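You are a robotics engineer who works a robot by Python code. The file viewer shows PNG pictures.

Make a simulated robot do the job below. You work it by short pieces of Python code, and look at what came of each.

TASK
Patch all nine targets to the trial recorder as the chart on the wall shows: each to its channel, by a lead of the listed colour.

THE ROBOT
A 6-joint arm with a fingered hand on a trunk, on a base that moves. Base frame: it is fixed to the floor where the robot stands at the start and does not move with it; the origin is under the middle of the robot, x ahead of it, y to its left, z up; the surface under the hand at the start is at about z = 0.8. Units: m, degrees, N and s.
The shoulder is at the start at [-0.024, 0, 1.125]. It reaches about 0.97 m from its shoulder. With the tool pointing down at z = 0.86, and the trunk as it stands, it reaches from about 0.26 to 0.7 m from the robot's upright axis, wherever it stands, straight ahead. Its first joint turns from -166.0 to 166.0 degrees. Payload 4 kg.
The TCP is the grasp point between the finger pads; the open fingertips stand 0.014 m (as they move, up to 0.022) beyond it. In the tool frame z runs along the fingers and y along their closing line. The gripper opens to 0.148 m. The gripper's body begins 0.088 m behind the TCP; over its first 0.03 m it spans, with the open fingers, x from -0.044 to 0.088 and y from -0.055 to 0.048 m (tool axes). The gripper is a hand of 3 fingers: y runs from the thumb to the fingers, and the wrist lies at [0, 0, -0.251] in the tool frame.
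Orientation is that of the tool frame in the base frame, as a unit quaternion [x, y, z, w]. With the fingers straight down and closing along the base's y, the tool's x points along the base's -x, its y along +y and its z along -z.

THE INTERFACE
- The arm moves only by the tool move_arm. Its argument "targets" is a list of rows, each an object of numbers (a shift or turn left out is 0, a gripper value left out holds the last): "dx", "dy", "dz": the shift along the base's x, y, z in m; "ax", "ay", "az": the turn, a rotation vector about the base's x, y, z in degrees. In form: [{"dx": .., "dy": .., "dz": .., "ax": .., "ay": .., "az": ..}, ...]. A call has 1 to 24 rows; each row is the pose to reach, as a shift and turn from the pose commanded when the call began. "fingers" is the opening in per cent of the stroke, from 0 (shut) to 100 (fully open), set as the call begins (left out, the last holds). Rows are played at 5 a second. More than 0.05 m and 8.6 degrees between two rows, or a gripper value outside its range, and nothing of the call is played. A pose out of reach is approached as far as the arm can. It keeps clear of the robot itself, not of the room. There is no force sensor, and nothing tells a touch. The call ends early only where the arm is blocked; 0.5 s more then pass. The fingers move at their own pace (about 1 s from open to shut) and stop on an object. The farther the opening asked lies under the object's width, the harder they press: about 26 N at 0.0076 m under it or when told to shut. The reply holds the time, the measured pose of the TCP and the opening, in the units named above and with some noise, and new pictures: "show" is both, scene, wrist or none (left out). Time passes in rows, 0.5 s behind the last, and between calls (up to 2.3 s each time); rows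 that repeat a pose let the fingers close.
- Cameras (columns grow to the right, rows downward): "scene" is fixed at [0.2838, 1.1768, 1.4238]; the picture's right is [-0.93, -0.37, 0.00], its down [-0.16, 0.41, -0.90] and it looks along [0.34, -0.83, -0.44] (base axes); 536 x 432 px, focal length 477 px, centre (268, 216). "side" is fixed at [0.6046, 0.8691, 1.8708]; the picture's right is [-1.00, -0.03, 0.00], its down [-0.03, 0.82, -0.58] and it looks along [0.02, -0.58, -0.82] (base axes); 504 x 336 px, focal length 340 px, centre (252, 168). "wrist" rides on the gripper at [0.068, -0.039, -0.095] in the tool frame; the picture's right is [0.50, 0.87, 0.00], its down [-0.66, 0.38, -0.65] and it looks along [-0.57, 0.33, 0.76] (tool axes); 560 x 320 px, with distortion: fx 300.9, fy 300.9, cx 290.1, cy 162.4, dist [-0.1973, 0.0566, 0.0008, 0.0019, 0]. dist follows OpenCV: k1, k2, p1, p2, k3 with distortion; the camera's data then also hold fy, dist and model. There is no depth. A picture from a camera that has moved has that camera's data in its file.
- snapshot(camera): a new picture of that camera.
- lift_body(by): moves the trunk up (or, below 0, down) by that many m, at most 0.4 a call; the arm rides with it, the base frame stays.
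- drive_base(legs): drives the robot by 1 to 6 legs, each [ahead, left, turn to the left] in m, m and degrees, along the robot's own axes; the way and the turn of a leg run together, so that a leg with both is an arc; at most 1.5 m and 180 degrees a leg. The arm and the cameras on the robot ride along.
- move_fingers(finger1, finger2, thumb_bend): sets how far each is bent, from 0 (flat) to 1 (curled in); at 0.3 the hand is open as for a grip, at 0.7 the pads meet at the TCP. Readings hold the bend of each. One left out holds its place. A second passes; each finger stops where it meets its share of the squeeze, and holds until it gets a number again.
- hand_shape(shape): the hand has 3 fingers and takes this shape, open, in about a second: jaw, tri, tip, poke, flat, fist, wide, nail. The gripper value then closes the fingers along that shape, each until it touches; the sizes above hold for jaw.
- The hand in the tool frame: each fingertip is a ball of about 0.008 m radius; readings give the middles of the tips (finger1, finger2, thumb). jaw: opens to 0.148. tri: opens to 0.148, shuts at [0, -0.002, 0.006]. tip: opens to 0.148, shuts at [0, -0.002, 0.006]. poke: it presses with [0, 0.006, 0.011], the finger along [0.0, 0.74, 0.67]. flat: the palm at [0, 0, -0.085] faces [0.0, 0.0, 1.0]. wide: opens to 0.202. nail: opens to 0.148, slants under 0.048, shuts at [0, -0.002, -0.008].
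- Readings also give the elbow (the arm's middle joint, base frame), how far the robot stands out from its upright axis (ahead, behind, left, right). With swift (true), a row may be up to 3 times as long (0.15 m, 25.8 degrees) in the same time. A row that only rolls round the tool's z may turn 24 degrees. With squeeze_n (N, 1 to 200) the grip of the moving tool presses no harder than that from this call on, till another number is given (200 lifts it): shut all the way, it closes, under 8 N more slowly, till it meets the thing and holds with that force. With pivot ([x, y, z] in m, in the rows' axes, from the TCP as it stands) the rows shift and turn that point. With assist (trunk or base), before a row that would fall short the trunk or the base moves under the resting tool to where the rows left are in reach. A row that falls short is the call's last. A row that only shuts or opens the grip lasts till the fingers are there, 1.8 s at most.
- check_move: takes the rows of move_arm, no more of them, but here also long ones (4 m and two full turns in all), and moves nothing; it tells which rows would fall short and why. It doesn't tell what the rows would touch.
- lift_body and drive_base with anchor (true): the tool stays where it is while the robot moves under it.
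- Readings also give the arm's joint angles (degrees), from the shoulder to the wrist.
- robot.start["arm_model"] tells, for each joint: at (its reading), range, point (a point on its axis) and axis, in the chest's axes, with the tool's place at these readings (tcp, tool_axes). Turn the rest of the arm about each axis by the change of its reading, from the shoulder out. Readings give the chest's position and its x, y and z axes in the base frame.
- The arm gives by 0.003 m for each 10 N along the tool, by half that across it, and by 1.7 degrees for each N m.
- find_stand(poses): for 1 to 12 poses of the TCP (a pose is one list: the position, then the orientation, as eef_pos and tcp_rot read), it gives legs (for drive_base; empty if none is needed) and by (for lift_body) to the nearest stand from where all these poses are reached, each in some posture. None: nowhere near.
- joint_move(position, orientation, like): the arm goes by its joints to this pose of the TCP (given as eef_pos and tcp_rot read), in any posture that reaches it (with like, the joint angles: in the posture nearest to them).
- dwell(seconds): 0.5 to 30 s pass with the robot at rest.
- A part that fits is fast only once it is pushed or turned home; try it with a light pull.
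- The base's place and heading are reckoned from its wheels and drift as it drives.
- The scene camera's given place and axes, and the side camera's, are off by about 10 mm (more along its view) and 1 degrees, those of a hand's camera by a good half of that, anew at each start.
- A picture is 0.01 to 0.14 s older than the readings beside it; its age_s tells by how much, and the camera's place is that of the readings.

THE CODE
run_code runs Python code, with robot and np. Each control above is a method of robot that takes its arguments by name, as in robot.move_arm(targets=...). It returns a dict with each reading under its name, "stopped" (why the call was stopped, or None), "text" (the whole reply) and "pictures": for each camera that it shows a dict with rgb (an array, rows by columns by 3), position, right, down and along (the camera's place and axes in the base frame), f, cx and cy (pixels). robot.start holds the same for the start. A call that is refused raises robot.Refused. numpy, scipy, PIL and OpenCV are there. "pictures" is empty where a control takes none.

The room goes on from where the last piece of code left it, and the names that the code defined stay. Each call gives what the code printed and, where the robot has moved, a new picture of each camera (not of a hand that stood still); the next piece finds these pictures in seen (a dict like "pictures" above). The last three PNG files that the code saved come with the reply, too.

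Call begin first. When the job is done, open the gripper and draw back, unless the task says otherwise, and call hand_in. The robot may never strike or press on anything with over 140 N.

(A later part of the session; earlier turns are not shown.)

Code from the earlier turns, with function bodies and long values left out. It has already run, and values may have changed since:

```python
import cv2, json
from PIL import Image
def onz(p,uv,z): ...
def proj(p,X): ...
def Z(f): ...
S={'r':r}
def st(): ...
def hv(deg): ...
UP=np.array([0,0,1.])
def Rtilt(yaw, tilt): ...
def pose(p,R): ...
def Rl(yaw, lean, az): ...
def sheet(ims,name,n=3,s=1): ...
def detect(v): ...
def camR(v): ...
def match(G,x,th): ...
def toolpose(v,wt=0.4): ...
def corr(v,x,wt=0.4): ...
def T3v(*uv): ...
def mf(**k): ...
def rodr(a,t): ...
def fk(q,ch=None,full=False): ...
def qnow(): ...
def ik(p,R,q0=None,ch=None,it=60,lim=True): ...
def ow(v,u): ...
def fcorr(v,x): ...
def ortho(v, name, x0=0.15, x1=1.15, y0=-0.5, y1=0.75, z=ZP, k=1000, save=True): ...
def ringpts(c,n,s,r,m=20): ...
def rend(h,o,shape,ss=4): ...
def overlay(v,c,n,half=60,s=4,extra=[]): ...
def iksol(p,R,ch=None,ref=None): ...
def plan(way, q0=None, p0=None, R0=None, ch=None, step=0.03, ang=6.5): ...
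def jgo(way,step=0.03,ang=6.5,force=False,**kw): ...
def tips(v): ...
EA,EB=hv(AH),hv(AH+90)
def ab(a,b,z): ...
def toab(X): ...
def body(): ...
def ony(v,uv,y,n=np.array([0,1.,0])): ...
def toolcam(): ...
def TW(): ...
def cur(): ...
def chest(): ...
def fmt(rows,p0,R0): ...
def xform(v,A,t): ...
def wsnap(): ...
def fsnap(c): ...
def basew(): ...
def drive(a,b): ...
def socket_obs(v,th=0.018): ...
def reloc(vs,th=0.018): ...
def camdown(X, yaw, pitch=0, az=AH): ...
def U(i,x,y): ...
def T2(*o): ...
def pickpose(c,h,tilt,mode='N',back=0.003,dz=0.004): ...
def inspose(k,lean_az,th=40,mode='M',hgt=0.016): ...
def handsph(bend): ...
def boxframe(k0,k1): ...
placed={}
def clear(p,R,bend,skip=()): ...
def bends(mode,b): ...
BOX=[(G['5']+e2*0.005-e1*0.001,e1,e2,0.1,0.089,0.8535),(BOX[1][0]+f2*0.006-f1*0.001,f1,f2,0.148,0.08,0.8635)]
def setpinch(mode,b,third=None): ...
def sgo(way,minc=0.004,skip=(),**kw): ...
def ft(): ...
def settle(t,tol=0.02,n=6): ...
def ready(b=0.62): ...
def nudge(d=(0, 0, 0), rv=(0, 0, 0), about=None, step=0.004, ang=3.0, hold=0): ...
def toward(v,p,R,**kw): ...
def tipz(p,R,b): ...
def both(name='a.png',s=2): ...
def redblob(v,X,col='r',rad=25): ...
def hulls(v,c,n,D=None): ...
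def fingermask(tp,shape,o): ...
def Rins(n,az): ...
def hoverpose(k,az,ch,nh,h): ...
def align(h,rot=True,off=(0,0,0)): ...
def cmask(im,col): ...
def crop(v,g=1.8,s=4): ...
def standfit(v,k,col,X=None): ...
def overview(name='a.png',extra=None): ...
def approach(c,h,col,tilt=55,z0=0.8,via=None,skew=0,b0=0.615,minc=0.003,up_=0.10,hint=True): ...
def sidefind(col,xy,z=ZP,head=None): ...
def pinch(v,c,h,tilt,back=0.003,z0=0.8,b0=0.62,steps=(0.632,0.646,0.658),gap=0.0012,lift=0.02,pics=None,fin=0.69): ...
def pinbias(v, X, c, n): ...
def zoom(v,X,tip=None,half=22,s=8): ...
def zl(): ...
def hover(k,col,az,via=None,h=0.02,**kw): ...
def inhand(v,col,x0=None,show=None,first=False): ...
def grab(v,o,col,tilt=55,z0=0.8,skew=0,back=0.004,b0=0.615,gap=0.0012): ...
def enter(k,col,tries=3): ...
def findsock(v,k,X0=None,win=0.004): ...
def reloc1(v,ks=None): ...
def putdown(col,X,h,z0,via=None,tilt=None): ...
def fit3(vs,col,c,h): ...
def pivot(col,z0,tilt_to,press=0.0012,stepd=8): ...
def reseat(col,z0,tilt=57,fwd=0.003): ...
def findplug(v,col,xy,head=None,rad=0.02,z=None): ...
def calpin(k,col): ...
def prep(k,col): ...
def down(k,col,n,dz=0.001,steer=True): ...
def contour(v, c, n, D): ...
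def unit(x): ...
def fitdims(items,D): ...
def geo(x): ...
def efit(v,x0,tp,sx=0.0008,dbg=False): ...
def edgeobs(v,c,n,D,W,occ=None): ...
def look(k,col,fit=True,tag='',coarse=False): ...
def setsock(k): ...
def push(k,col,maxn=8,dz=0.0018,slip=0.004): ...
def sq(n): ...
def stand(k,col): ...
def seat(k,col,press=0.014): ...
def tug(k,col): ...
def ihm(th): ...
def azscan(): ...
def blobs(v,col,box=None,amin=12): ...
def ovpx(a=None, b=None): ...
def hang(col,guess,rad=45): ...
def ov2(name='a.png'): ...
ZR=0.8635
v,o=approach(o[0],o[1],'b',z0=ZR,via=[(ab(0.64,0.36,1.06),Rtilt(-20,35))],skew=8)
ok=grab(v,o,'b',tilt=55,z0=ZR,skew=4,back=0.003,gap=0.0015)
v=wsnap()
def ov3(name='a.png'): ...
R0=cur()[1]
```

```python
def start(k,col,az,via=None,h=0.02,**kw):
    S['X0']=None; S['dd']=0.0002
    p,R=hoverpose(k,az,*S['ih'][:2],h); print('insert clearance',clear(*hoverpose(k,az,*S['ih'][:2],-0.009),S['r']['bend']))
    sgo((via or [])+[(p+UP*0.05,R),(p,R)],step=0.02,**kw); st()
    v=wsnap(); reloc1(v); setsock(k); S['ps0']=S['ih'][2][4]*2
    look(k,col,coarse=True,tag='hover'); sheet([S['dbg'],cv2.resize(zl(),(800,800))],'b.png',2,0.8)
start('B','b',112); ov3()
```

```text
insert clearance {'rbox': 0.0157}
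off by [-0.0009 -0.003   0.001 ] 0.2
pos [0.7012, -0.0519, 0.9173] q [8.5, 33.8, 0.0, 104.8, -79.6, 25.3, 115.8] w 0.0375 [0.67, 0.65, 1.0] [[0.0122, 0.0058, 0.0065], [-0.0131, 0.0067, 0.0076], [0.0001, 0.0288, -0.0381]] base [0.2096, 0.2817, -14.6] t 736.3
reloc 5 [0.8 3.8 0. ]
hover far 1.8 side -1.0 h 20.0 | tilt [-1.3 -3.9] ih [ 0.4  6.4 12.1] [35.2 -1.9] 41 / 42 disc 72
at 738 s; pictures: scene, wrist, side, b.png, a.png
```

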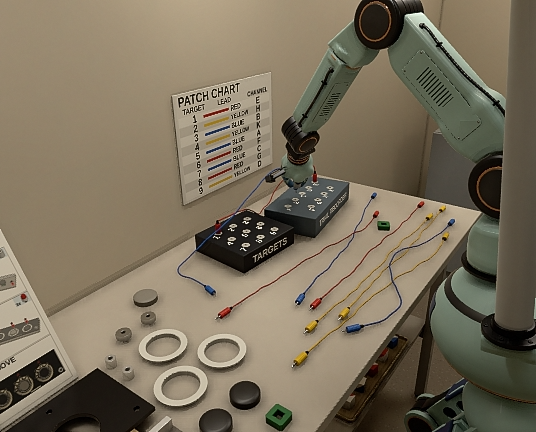

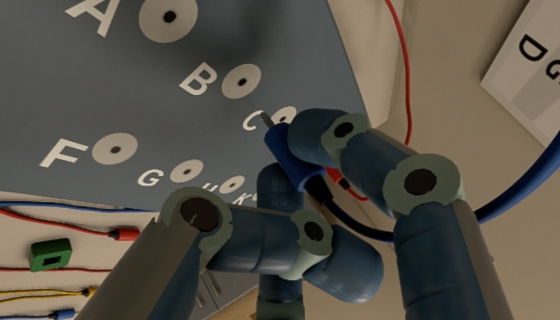

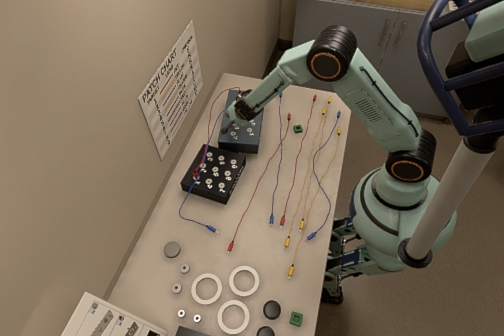

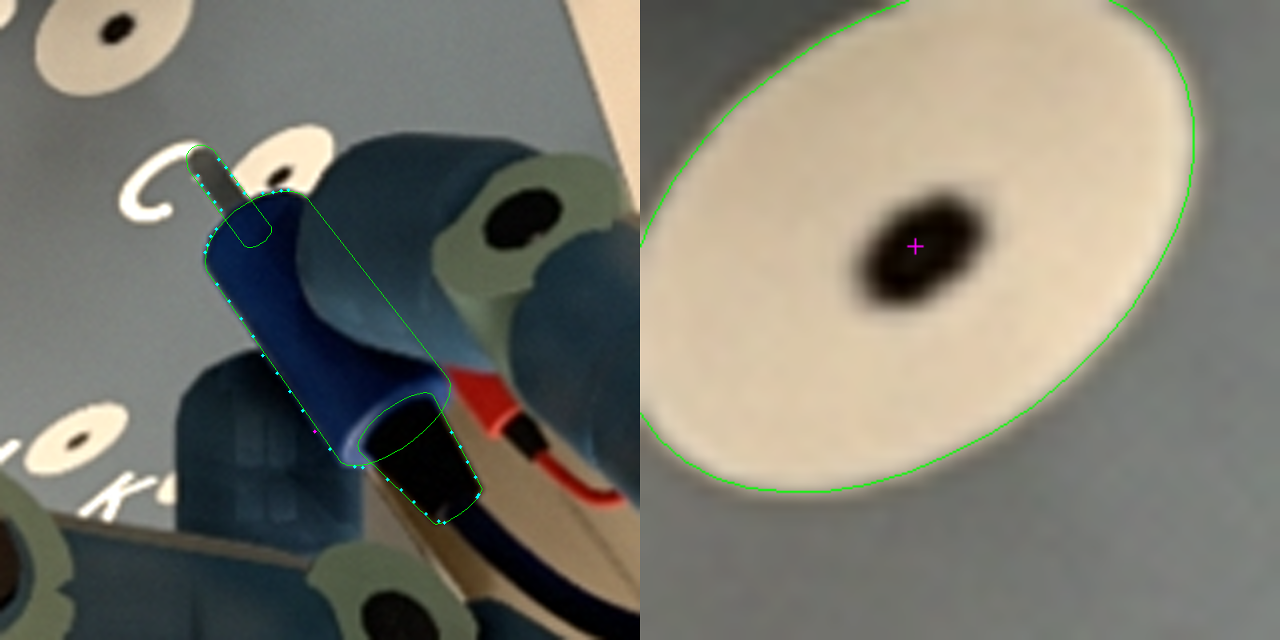

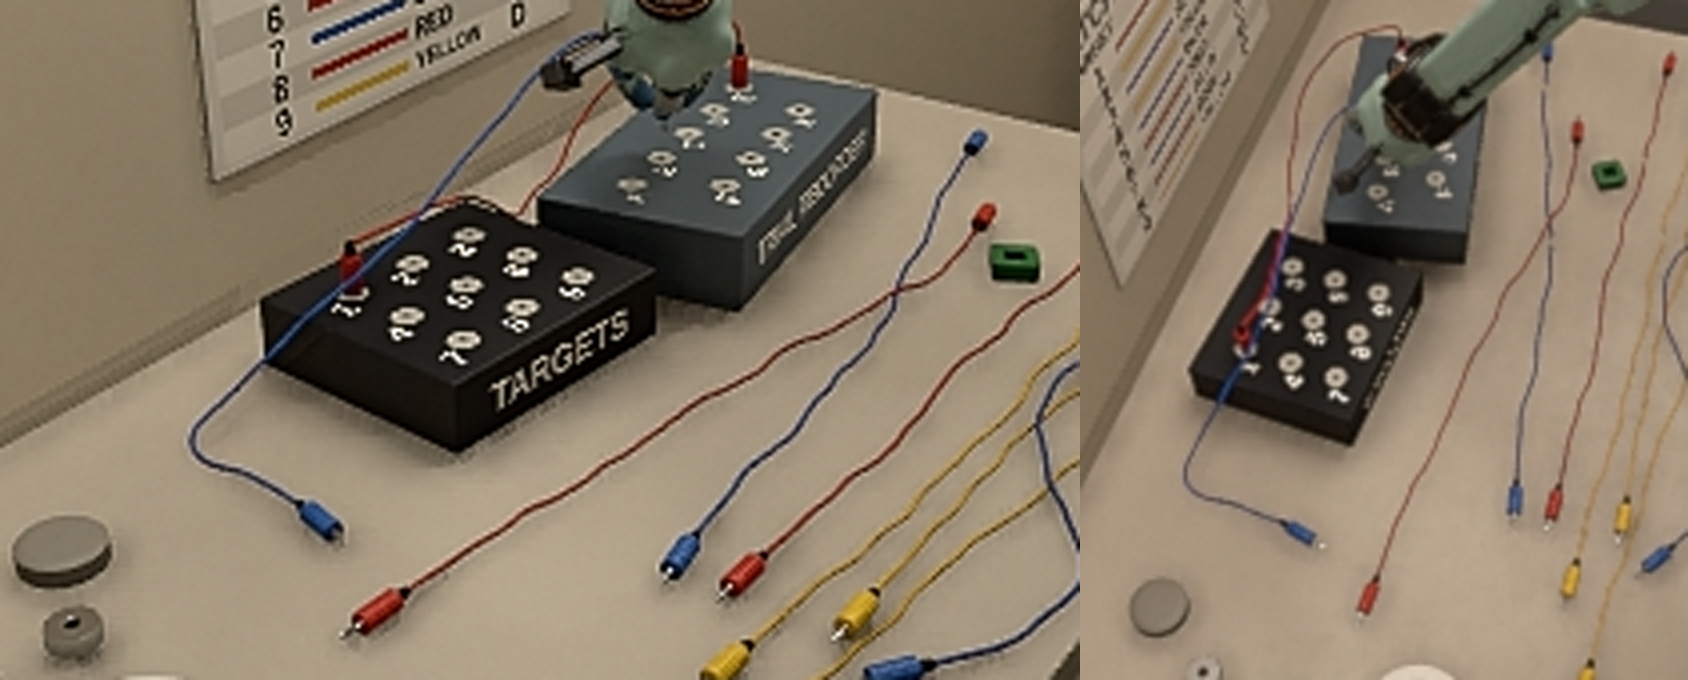

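```python
def enter2(k,col):
    align(0.009); look(k,col,tag='9mm'); align(0.003,False); look(k,col,tag='3mm'); ims=[zl()]
    ims+=down(k,col,5); sheet(ims,'a.png',3,1.0)
enter2('B','b')
```

```text
9mm far -0.4 side -0.5 h 8.7 | tilt [0.1 1.4] ih [ 0.3  6.5 12.3] [36.4 -1.2] 38 / 42 disc 69
3mm far -0.6 side -0.2 h 3.4 | tilt [0.2 1.3] ih [ 0.3  6.4 12.3] [36.3 -1.2] 41 / 42 disc 69
down far -0.1 side -0.1 h 1.8 | tilt [0.3 1.5] ih [ 0.3  6.5 12.3] [36.5 -1.1] 40 / 42 disc 69
down far -0.0 side -0.2 h 1.8 | tilt [0.2 1.4] ih [ 0.3  6.5 12.3] [36.3 -1.2] 41 / 42 disc 69
down far -0.1 side -0.1 h 0.6 | tilt [0.4 2. ] ih [ 0.1  6.5 12.5] [36.8 -0.8] 39 / 42 disc 68
down far 1.0 side 0.2 h -1.0 | tilt [0.4 2.2] ih [ 0.1  6.6 12.6] [37.  -0.6] 41 / 42 disc 69
down far 0.2 side 0.2 h -1.4 | tilt [0.1 2.5] ih [ 0.2  6.5 12.4] [37.5 -0.8] 42 / 42 disc 68
at 746 s; pictures: scene, wrist, side, a.png
```

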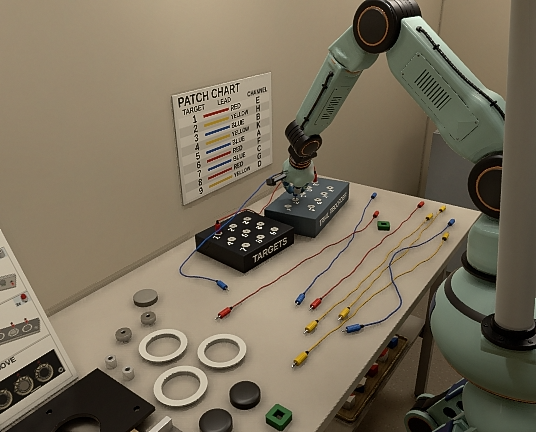

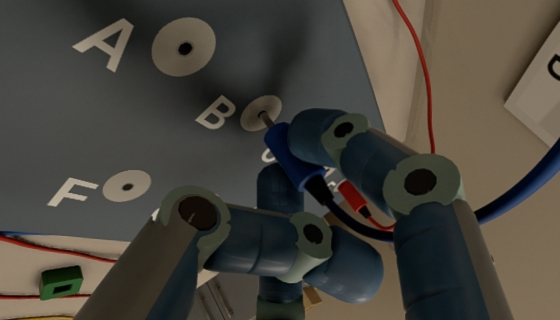

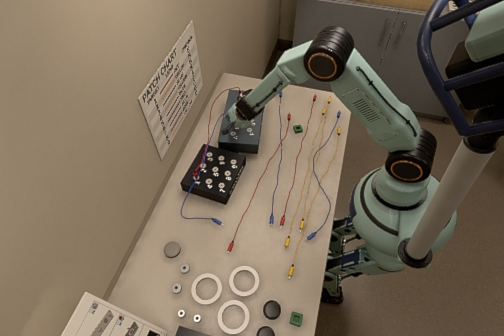

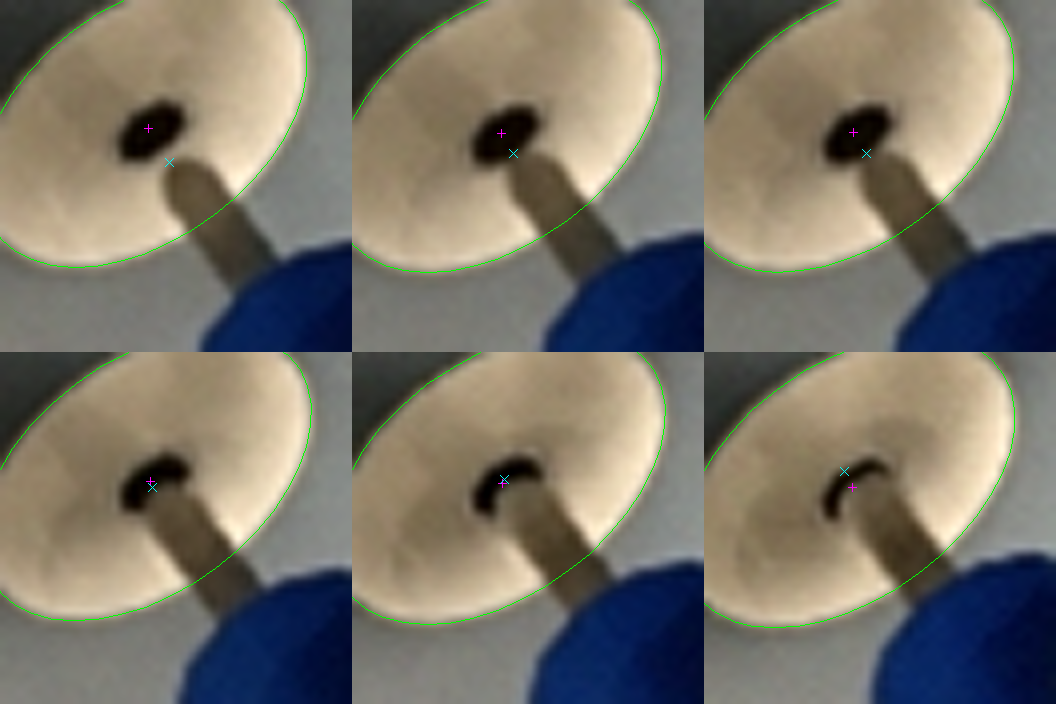

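```python
ims=down('B','b',2)
if S['L']['h']<-0.0025: ims+=push('B','b')
sheet(ims,'a.png',4,0.8); ft()
```

```text
down far 0.1 side -0.0 h -2.8 | tilt [-1.5  2.4] ih [ 0.3  6.3 12.1] [37.9 -2.3] 39 / 42 disc 69
down far -0.3 side 0.0 h -3.2 | tilt [-1.   3.3] ih [ 0.3  6.5 12.1] [38.6 -1.6] 40 / 42 disc 69
push far -0.4 side 0.0 h -4.0 | tilt [-1.   2.3] ih [ 0.5  6.8 11.8] [37.7 -2. ] 41 / 42 disc 65
push far -0.2 side 0.0 h -6.3 | tilt [0.1 2.9] ih [ 0.6  7.3 12.3] [37.8 -0.8] 38 / 39 disc 59
push far 6.4 side 0.1 h -8.8 | tilt [ 1.9 -4.9] ih [-2.8  8.2 14.6] [30. -2.] 28 / 39 disc 60
[0.68, 0.64, 1.0] [[0.0098, 0.0069, 0.0062], [-0.0146, 0.0082, 0.0092], [0.0, 0.0283, -0.0395]]
at 753 s; pictures: scene, wrist, side, a.png
```

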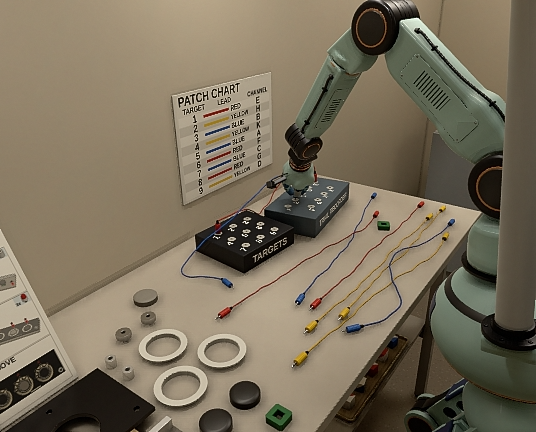

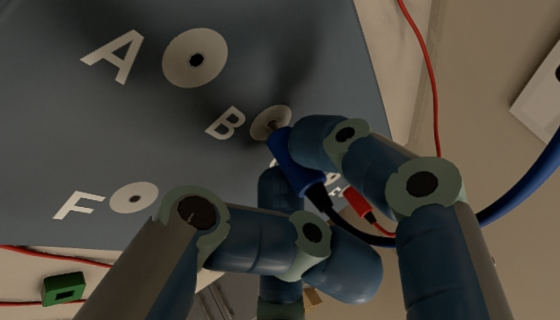

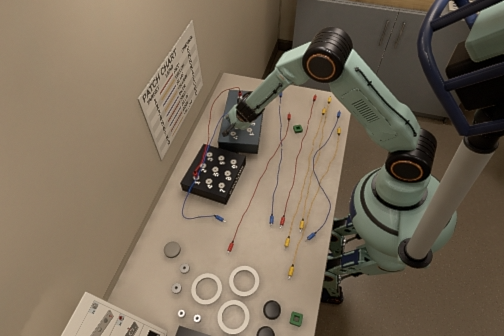

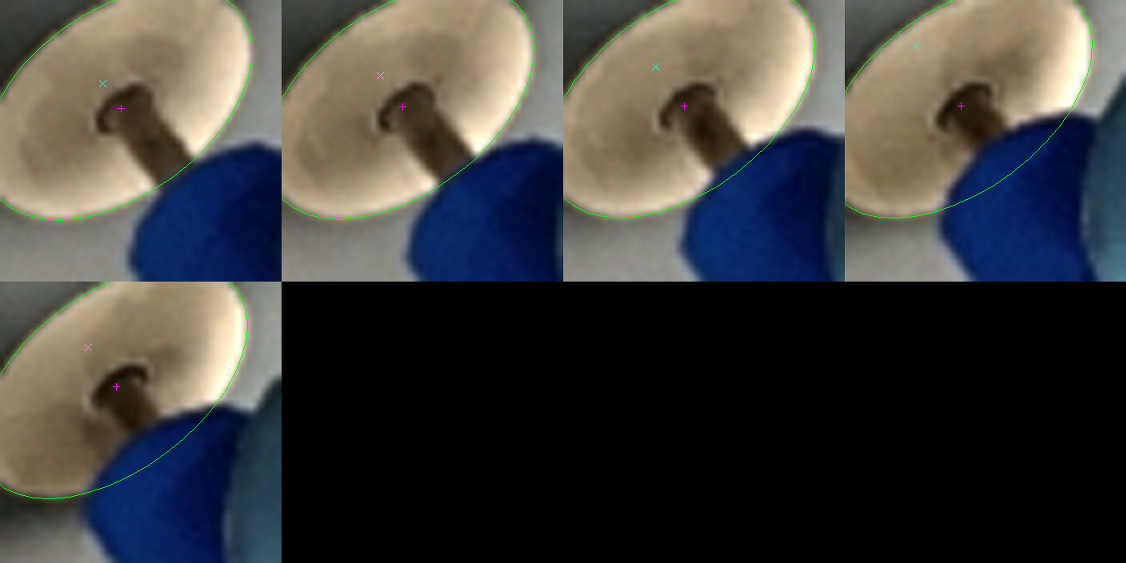

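```python
g=seat('B','b')
```

```text
gap before 0.00825
[0.68, 0.68, 1.0] [[0.0092, 0.0033, 0.0077], [-0.0089, 0.0029, 0.0075], [0.0004, 0.0271, -0.0408]]
pressed 17.0 moved [np.float64(-3.1), np.float64(-5.4), np.float64(-9.8), np.float64(-10.5)]
[0.69, 0.68, 1.0] [[0.0095, 0.0061, 0.0061], [-0.0086, 0.0054, 0.0068], [-0.0002, 0.0281, -0.0398]]
gap after 0.001
at 772 s; pictures: scene, wrist, side, a.png
```

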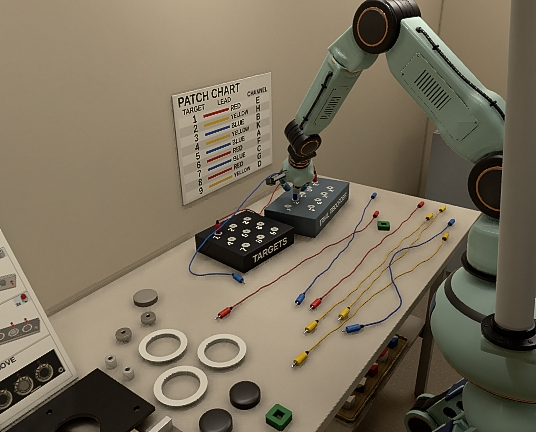

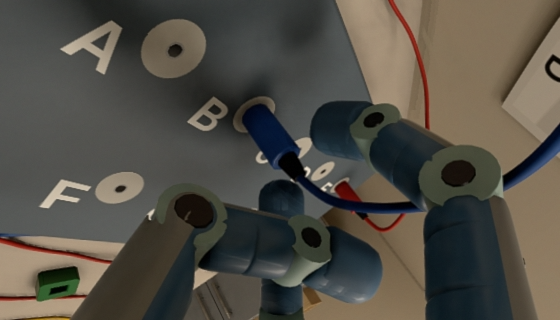

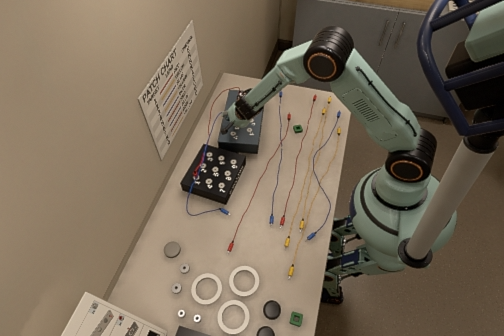

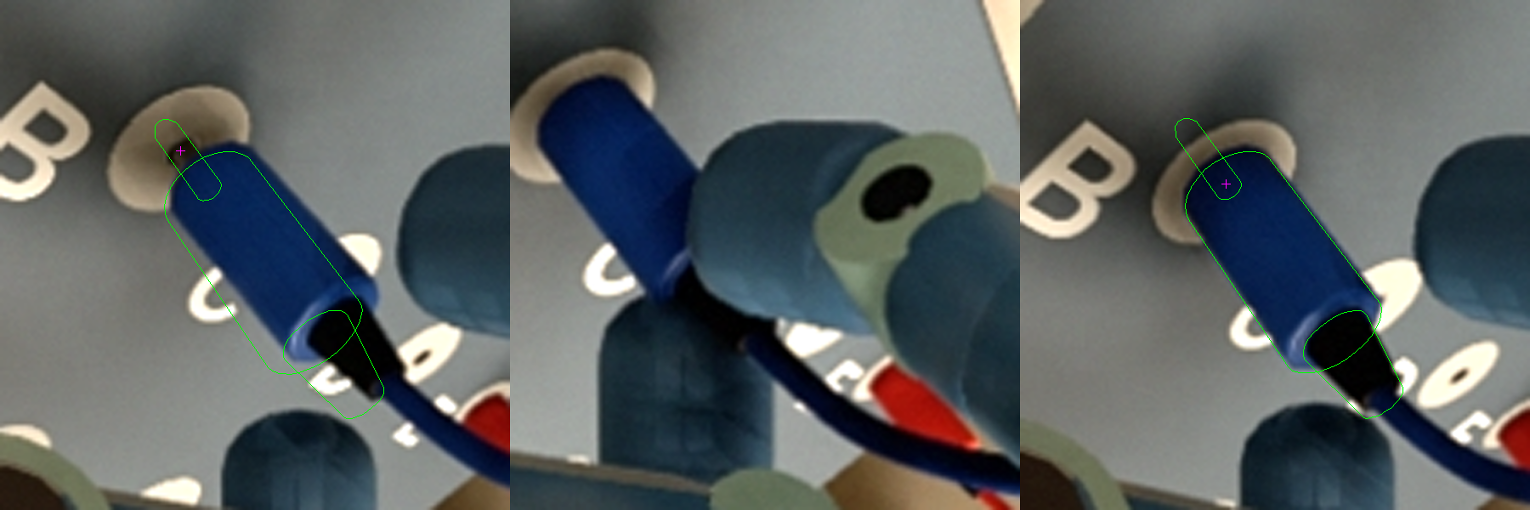

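```python
def away(k,col,d=(0,0,0)):
    placed[k]=col; nudge(np.array([0,0,0.05])+np.array(d),step=0.008); v1=wsnap(); mf(finger1=.5,finger2=.5); nudge([0,0,.06],step=.015); v2=wsnap()
    sheet([v1['rgb'],v2['rgb']],'b.png',2,1.0)
g=tug('B','b')
if g<0.0016: away('B','b'); ov3('c.png')
```

```text
[0.66, 0.65, 1.0] [[0.0133, 0.0082, 0.0076], [-0.0141, 0.0084, 0.0055], [0.0002, 0.0285, -0.0379]]
[0.66, 0.65, 1.0] [[0.0128, 0.0066, 0.0065], [-0.0141, 0.0084, 0.0055], [0.0002, 0.0285, -0.0379]]
gap under pull 0.00075
gap after pull 0.001
at 786 s; pictures: scene, wrist, side, a.png, b.png, c.png
```

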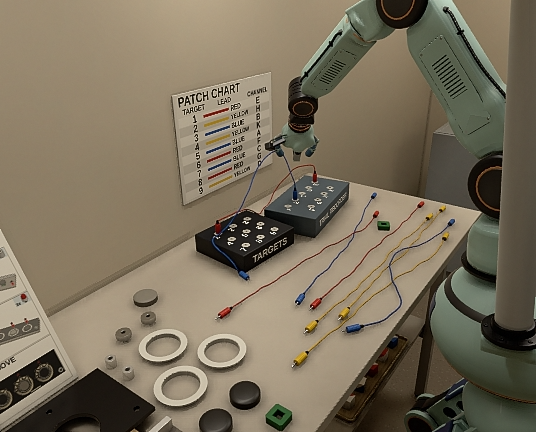

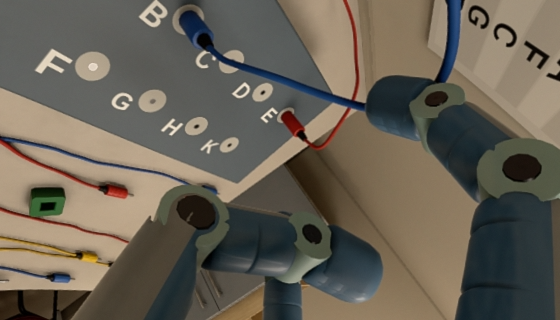

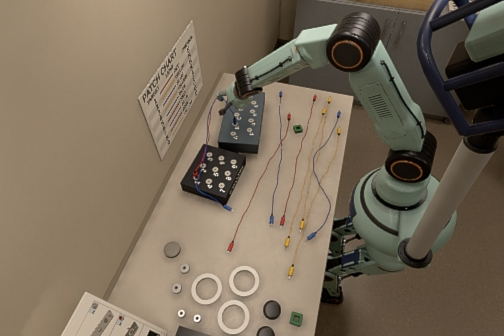

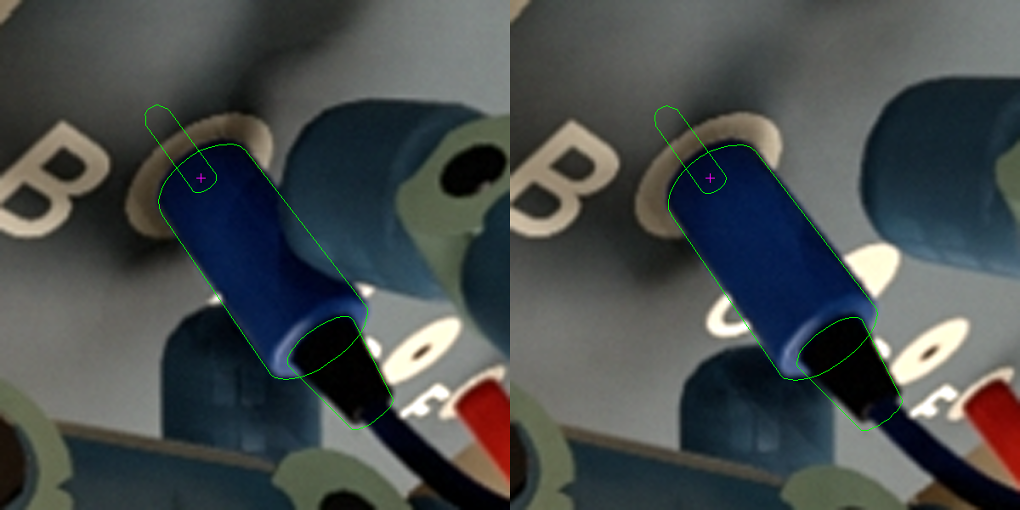

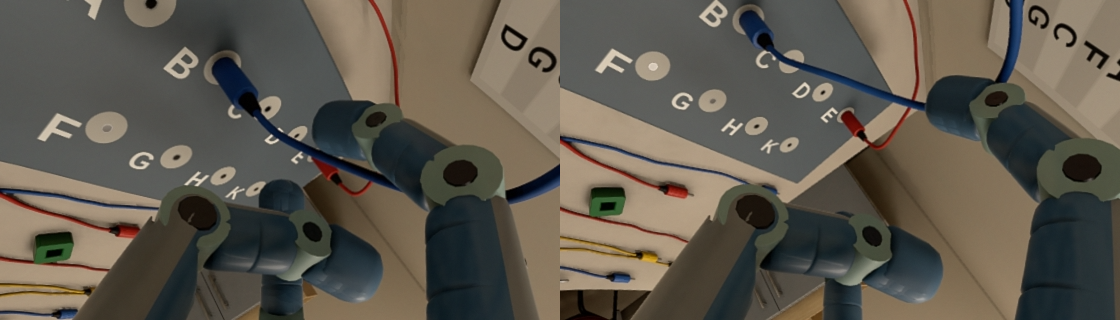

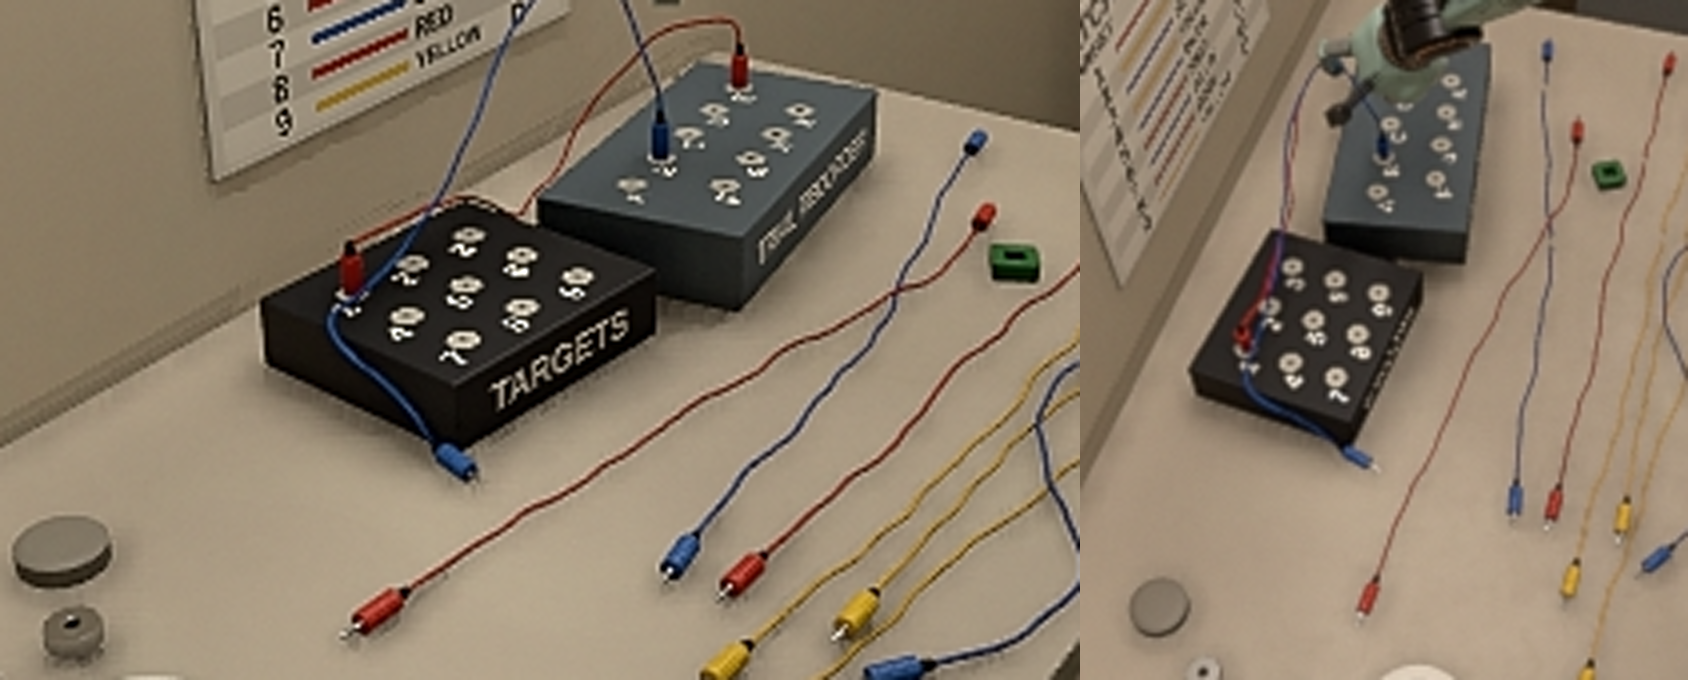

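```python
p,R=cur(); rv=np.degrees(np.cross(R[:,2],-UP))*1.15
nudge([0,0,-0.01],rv,step=0.01,ang=4); v1=wsnap(); ov3('b.png'); st()
```

```text
pos [0.7037, -0.0528, 0.9868] q [19.9, 40.8, 0.0, 66.4, 4.4, 68.1, 31.3] w 0.0439 [0.5, 0.5, 1.0] [[0.0382, 0.0228, 0.0057], [-0.0393, 0.0227, 0.0064], [-0.0002, 0.0278, -0.0371]] base [0.2096, 0.2817, -14.6] t 788.8
at 789 s; pictures: scene, wrist, side, b.png
```

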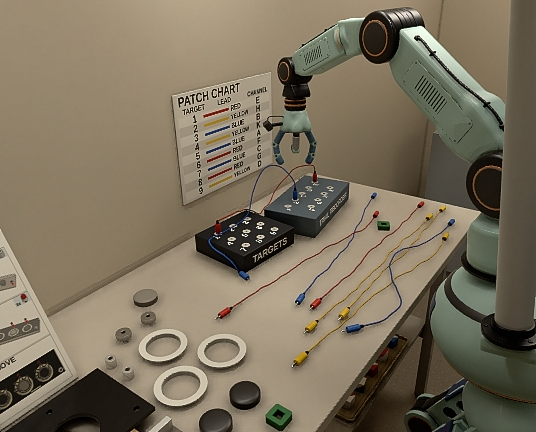

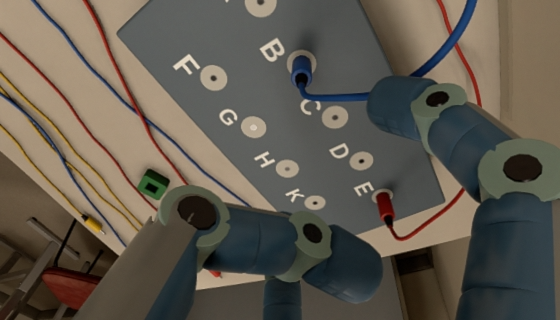

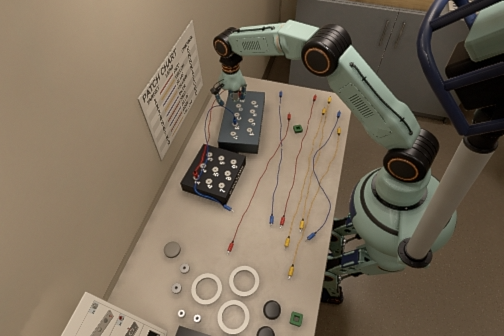

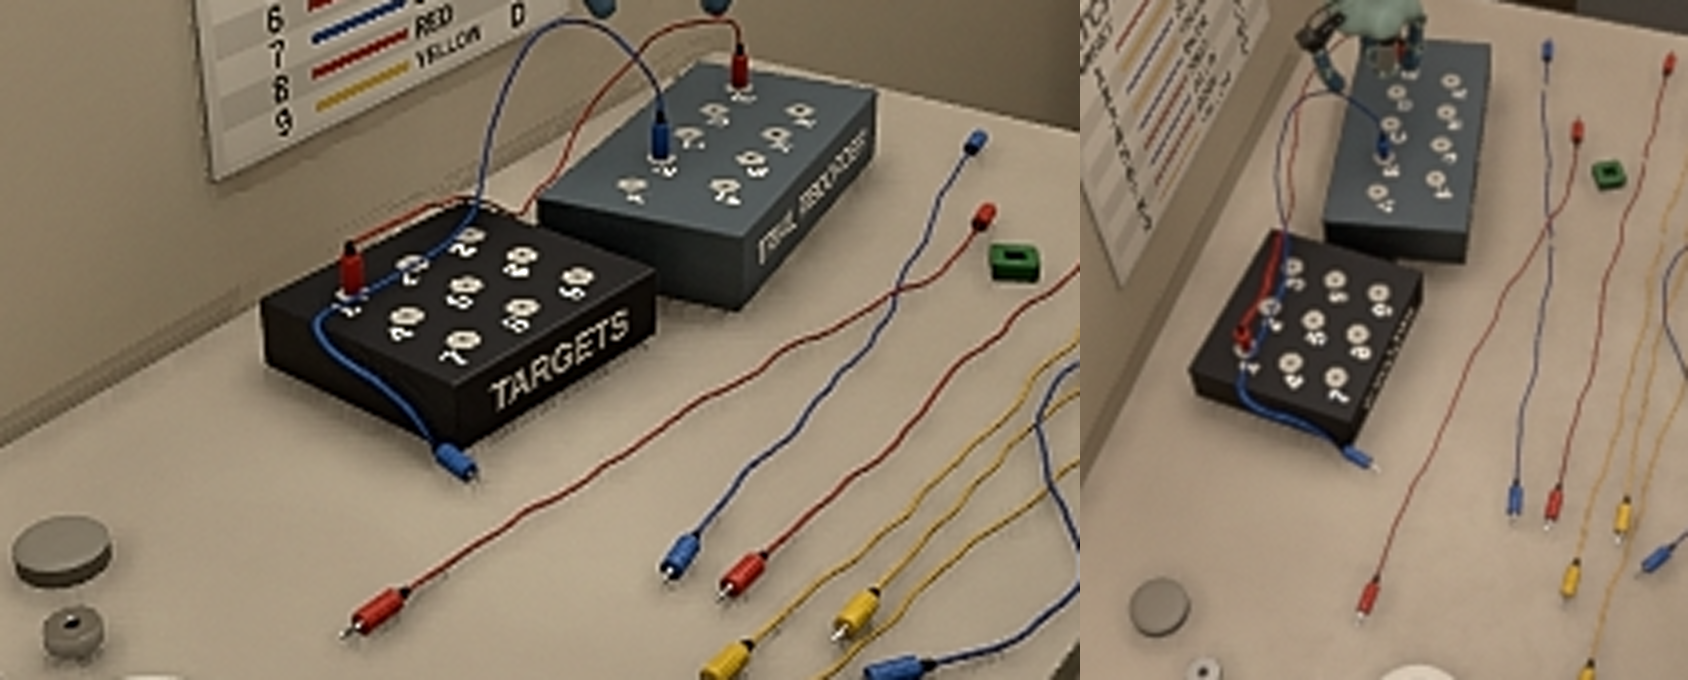

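```python
nudge([0,0,0.07],step=0.025); ready(0.615)
o=sidefind('b',ab(0.61,0.47,0)[:2],head=140); print(o,toab(o[0]))
c0,u_,v_,hu,hw,top=BOX[0]; print([toab(c0+u_*hu*i+v_*hw*j)[:2].round(3) for i in(-1,1) for j in (-1,1)])
for h_ in (o[1],o[1]-20,o[1]+20,o[1]-180,o[1]-160,o[1]-200):
    for t_ in (0,15,30):
        p,R=pickpose(o[0],h_,t_,back=0,dz=0.005); q,g=iksol(p,R); print(round(h_),t_,q.round(0),g,clear(p,R,[.615,.615,1]))
```

```text
(array([0.7249, 0.2853, 0.806 ]), np.float64(129.48543834269697)) [0.6312 0.4566 0.806 ]
[array([0.63 , 0.453]), array([0.808, 0.437]), array([0.613, 0.254]), array([0.79 , 0.238])]
129 0 [-14.  43.  96.  -3.  34.  53.] True {'table': 0.0032, 'tbox': -0.0098}
129 15 [-9. 48. 84. 12. 51. 37.] True {'table': 0.002, 'tbox': -0.0146}
129 30 [-5. 57. 70. 20. 70. 30.] True {'table': 0.0008, 'tbox': -0.0219}
109 0 [-15.  43.  95.  -3.  34.  73.] True {'table': 0.0032, 'tbox': -0.0098}
109 15 [-8. 46. 89. 18. 45. 51.] True {'table': 0.002, 'tbox': -0.0162}
109 30 [-3. 53. 80. 29. 60. 39.] True {'table': 0.0008, 'tbox': -0.0219}
149 0 [-14.  43.  96.  -3.  34.  33.] True {'table': 0.0032, 'tbox': -0.018}
149 15 [-11.  50.  81.   6.  55.  23.] True {'table': 0.002, 'tbox': -0.0249}
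149 30 [-8. 60. 62. 11. 78. 19.] True {'table': 0.0008, 'tbox': -0.0302}
-51 0 [ -13.   44.   94.   -3.   35. -129.] True {'table': 0.0032, 'tbox': -0.0117}
-51 15 [-19.  41. 103. -37.  25. -92.] True {'table': 0.002, 'tbox': -0.0081}
-51 30 [-25.  42. 109. -80.  29. -46.] True {'table': 0.0008, 'tbox': -0.0007}
-31 0 [ -13.   44.   93.   -3.   35. -148.] True {'table': 0.0032, 'tbox': -0.01}
-31 15 [ -17.   40.  106.  -36.   18. -113.] True {'table': 0.002, 'tbox': -0.0066}
-31 30 [ -21.   39.  116. -109.   21.  -38.] True {'table': 0.0008, 'tbox': -0.0017}
-71 0 [ -13.   44.   94.   -3.   35. -109.] True {'table': 0.0032, 'tbox': -0.0117}
-71 15 [-20.  43.  99. -34.  32. -76.] True {'table': 0.002, 'tbox': -0.009}
-71 30 [-26.  45. 100. -59.  39. -47.] True {'table': 0.0008, 'tbox': 0.0001}
at 791 s; pictures: scene, wrist, side
```

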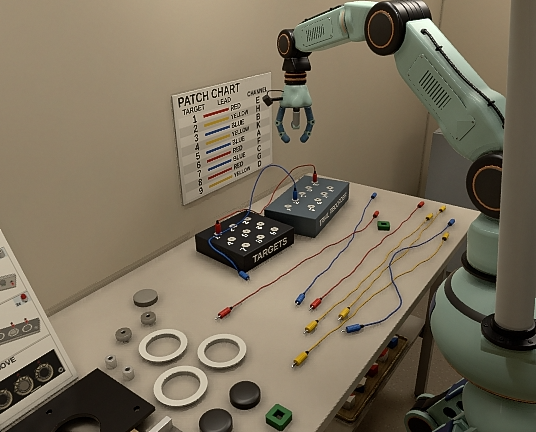

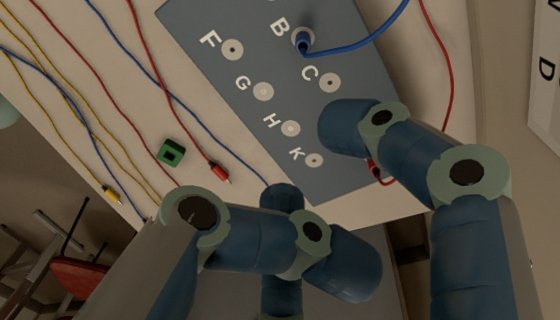

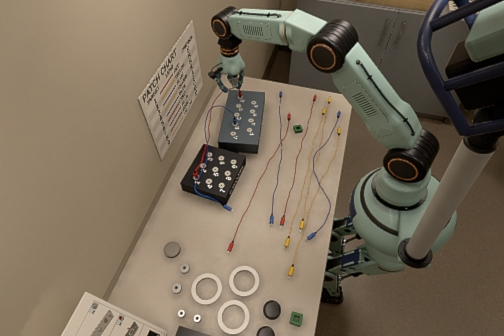

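```python
c_=o[0].copy(); hr=o[1]-180
p,R=pickpose(c_,hr-10,42,back=0.012,dz=0.022); print(iksol(p,R),clear(p,R,[.615,.615,1]))
sgo([(ab(0.60,0.30,1.07),Rtilt(30,15)),(p+UP*0.15-hv(hr)*0.03,R),(p+UP*0.03-hv(hr)*0.02,R),(p,R)],step=0.035,ang=8); st()
v=wsnap(); reloc1(v); v=wsnap(); o=findplug(v,'b',c_,130); print(o,toab(o[0]))
Image.fromarray(overlay(v,o[0],hv(o[1]),half=130,s=3,extra=tips(v))).save('b.png'); ov3()
```

```text
(array([-32.1252,  44.3918, 107.4894, -80.0434,  45.6894, -31.5017]), True) {'table': 0.017, 'tbox': 0.0171}
pos [0.7193, 0.2906, 0.8395] q [-31.9, 44.0, 0.0, 107.7, -80.0, 45.5, -31.6] w 0.0366 [0.61, 0.61, 1.0] [[0.0212, 0.0129, 0.0056], [-0.0207, 0.0133, 0.0061], [-0.0002, 0.0278, -0.0371]] base [0.2096, 0.2817, -14.6] t 803.1
reloc 2 [-0.4 -2.7  0. ]
(array([0.7226, 0.2892, 0.8065]), np.float64(146.59731279902473)) [0.628  0.4598 0.8065]
at 803 s; pictures: scene, wrist, side, b.png, a.png
```

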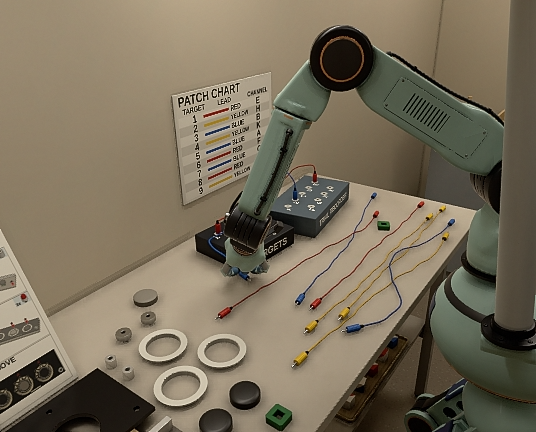

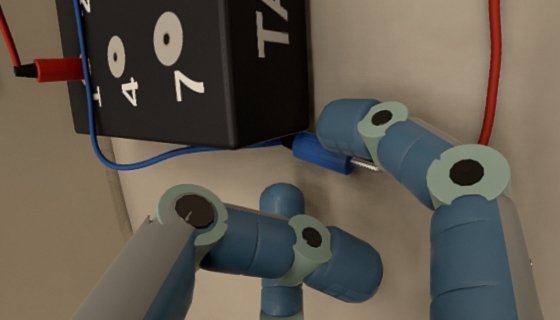

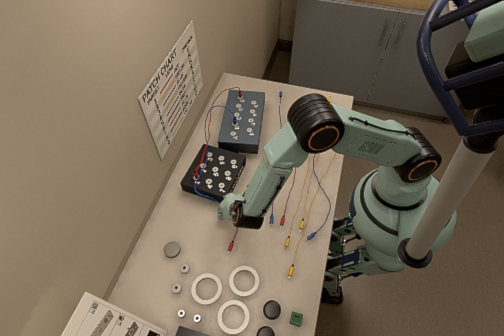

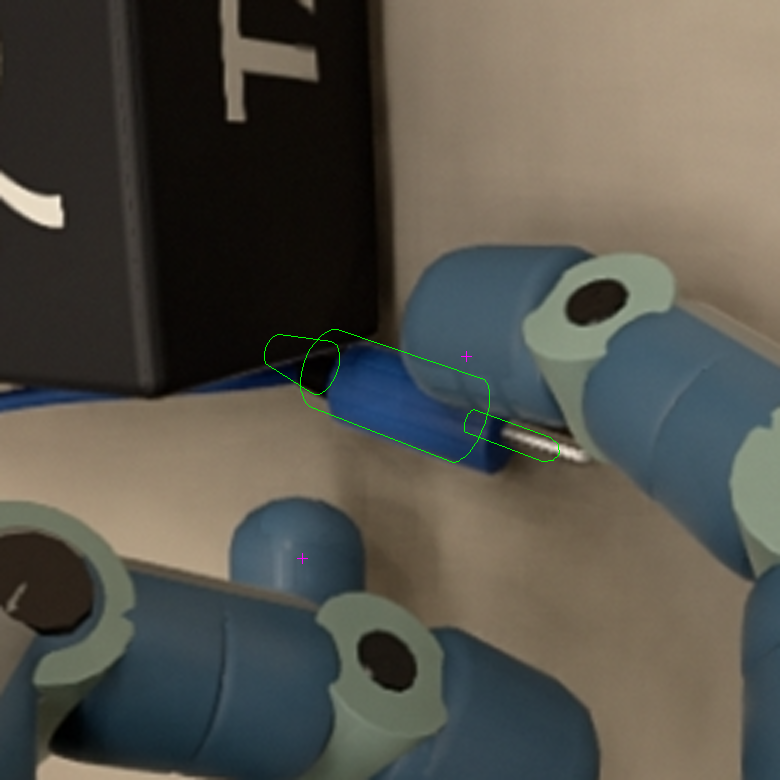

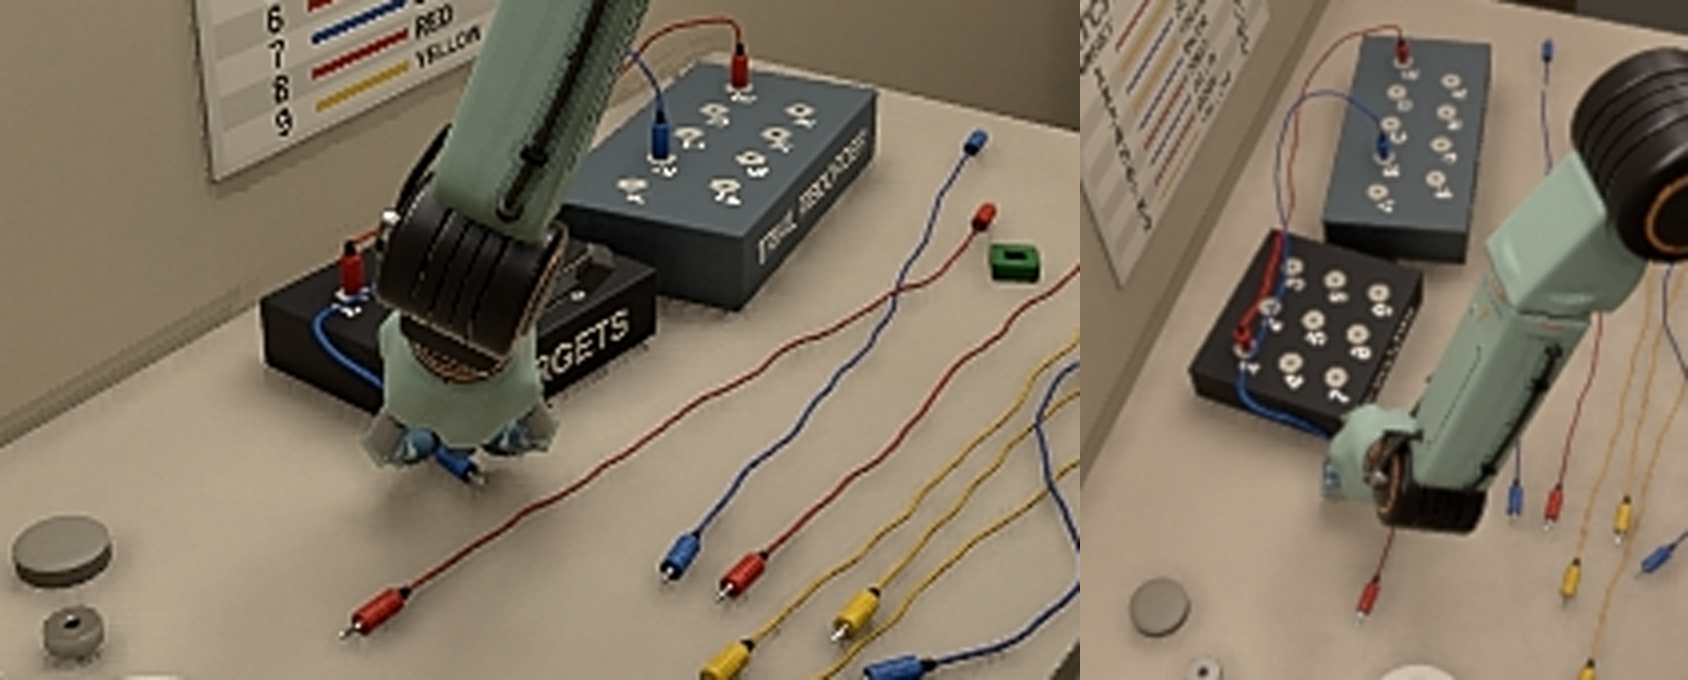

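```python
u0=proj(v,o[0])[0].astype(int)-130
def bpx(x,y): return u0+(np.array([x,y])+.5)/3-.5
A=onz(v,bpx(588,458),0.8065); B=onz(v,bpx(492,430),0.8065); C=onz(v,bpx(345,382),0.8065)
print(toab(A),toab(B),toab(C),np.linalg.norm(A-B),np.linalg.norm(B-C)); hd=np.degrees(np.arctan2(*(A-C)[[1,0]])); print(hd)
print('corner',toab(onz(v,bpx(377,335),0.8)),toab(onz(v,bpx(150,395),0.8535)))
cc=(B+C)/2
for sk in (-25,-15,0):
  for bk in (0.003,0.006):
    p,R=pickpose(cc,hd-180+sk,42,back=bk,dz=0.0065); print(sk,bk,clear(p,R,[.625,.625,1]))
```

```text
[0.5973 0.4694 0.8065] [0.6117 0.4656 0.8065] [0.6368 0.4579 0.8065] 0.01495724220534711 0.026261650683374393
149.2955716394771
corner [0.6339 0.4513 0.8   ] [0.6314 0.4504 0.8535]
-25 0.003 {'table': 0.0025, 'tbox': 0.012}
-25 0.006 {'table': 0.0025, 'tbox': 0.0145}
-15 0.003 {'table': 0.0025, 'tbox': 0.0118}
-15 0.006 {'table': 0.0025, 'tbox': 0.0142}
0 0.003 {'table': 0.0025, 'tbox': 0.0084}
0 0.006 {'table': 0.0025, 'tbox': 0.0114}
at 803 s; pictures: none, as the robot has not moved
```

```python
pics=[]; v=pinch(v,cc,hd-180-10,42,back=0.003,b0=0.615,pics=pics,gap=0.0015,lift=0.012)
sheet([x['rgb'][40:260,200:420] for x in pics],'b.png',3,1.6); ft()
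```

```text
[[ 21.2  12.9   5.6 -20.7  13.3   6.1]
 [ 18.   11.6   6.1 -19.1  10.4   6.1]
 [ 16.9  10.    5.6 -17.7   9.    5.8]
 [ 15.6   9.7   5.5 -14.8   9.3   6.1]
 [ 12.5   6.1   8.2 -13.1   5.6   8. ]
 [ 11.4   6.8   6.6 -11.1   7.6   7.9]]
[0.67, 0.66, 1.0] [[0.0114, 0.0068, 0.0066], [-0.0111, 0.0076, 0.0079], [0.0003, 0.027, -0.0403]]
at 812 s; pictures: scene, wrist, side, b.png
```

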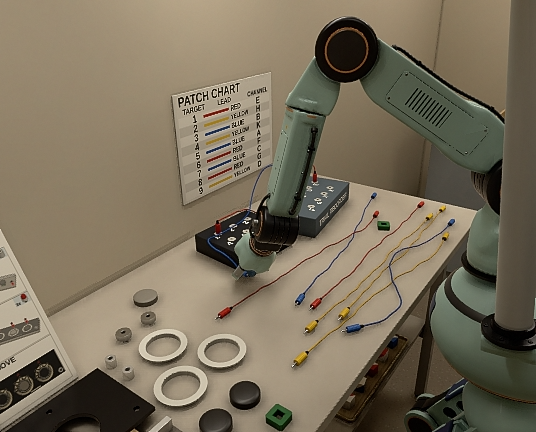

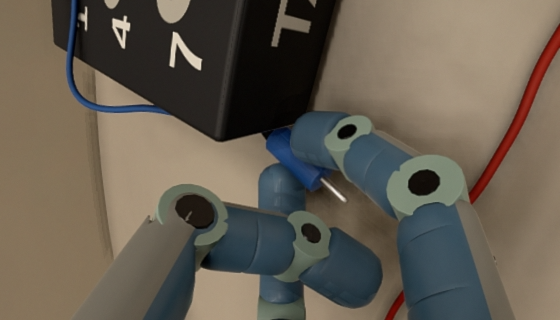

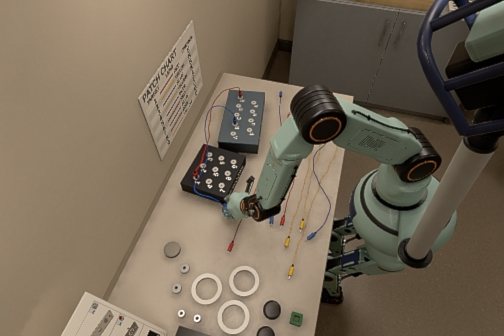

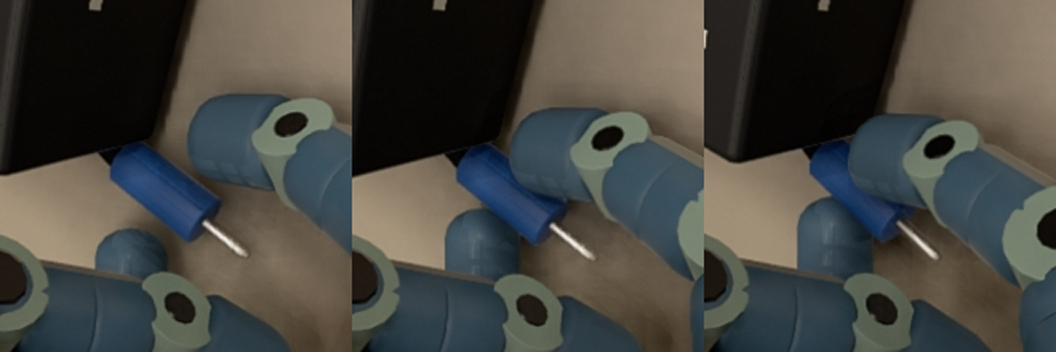

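```python
p0,R0=cur(); zt=p0[2]-0.012
R1=Rtilt(-107,42); p1=ab(0.675,0.635,0); p1=p1+(p0-cc)*[1,1,0]; p1[2]=zt
print(iksol(p1,R1),clear(p1,R1,[.62,.62,1]))
sgo([(p0+EB*0.03-EA*0.005+UP*0.012,R0),(ab(0.655,0.57,zt+0.03),Rtilt(-80,42)),(p1+UP*0.02,R1)],step=0.01,ang=4); ft(); ov3()
```

```text
(array([-39.3692,  85.5206,  15.7485, -34.1093, 102.0101, -45.2989]), False) {'table': -0.0011, 'disc': 0.0033, 'ring1': 0.0248, 'roll': 0.0087}
plan: no good IK [0.81   0.4472 0.8389] [-39.4945  83.8977  16.0199 -34.2797 103.2806 -45.9813]
plan: no good IK [0.81   0.4472 0.8389] [-39.4945  83.8977  16.0199 -34.2797 103.2806 -45.9813]
Traceback (most recent call last):
  File "code137", line 4, in <module>
    sgo([(p0+EB*0.03-EA*0.005+UP*0.012,R0),(ab(0.655,0.57,zt+0.03),Rtilt(-80,42)),(p1+UP*0.02,R1)],step=0.01,ang=4); ft(); ov3()
    ~~~^^^^^^^^^^^^^^^^^^^^^^^^^^^^^^^^^^^^^^^^^^^^^^^^^^^^^^^^^^^^^^^^^^^^^^^^^^^^^^^^^^^^^^^^^^^^^^^^^^^^^^^^^^^^
  File "code31", line 17, in sgo
    return jgo(way,**kw)
  File "code15", line 36, in jgo
    if not ok and not force: raise RuntimeError('bad plan')
                             ^^^^^^^^^^^^^^^^^^^^^^^^^^^^^^
RuntimeError: bad plan
at 812 s; pictures: none, as the robot has not moved
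```

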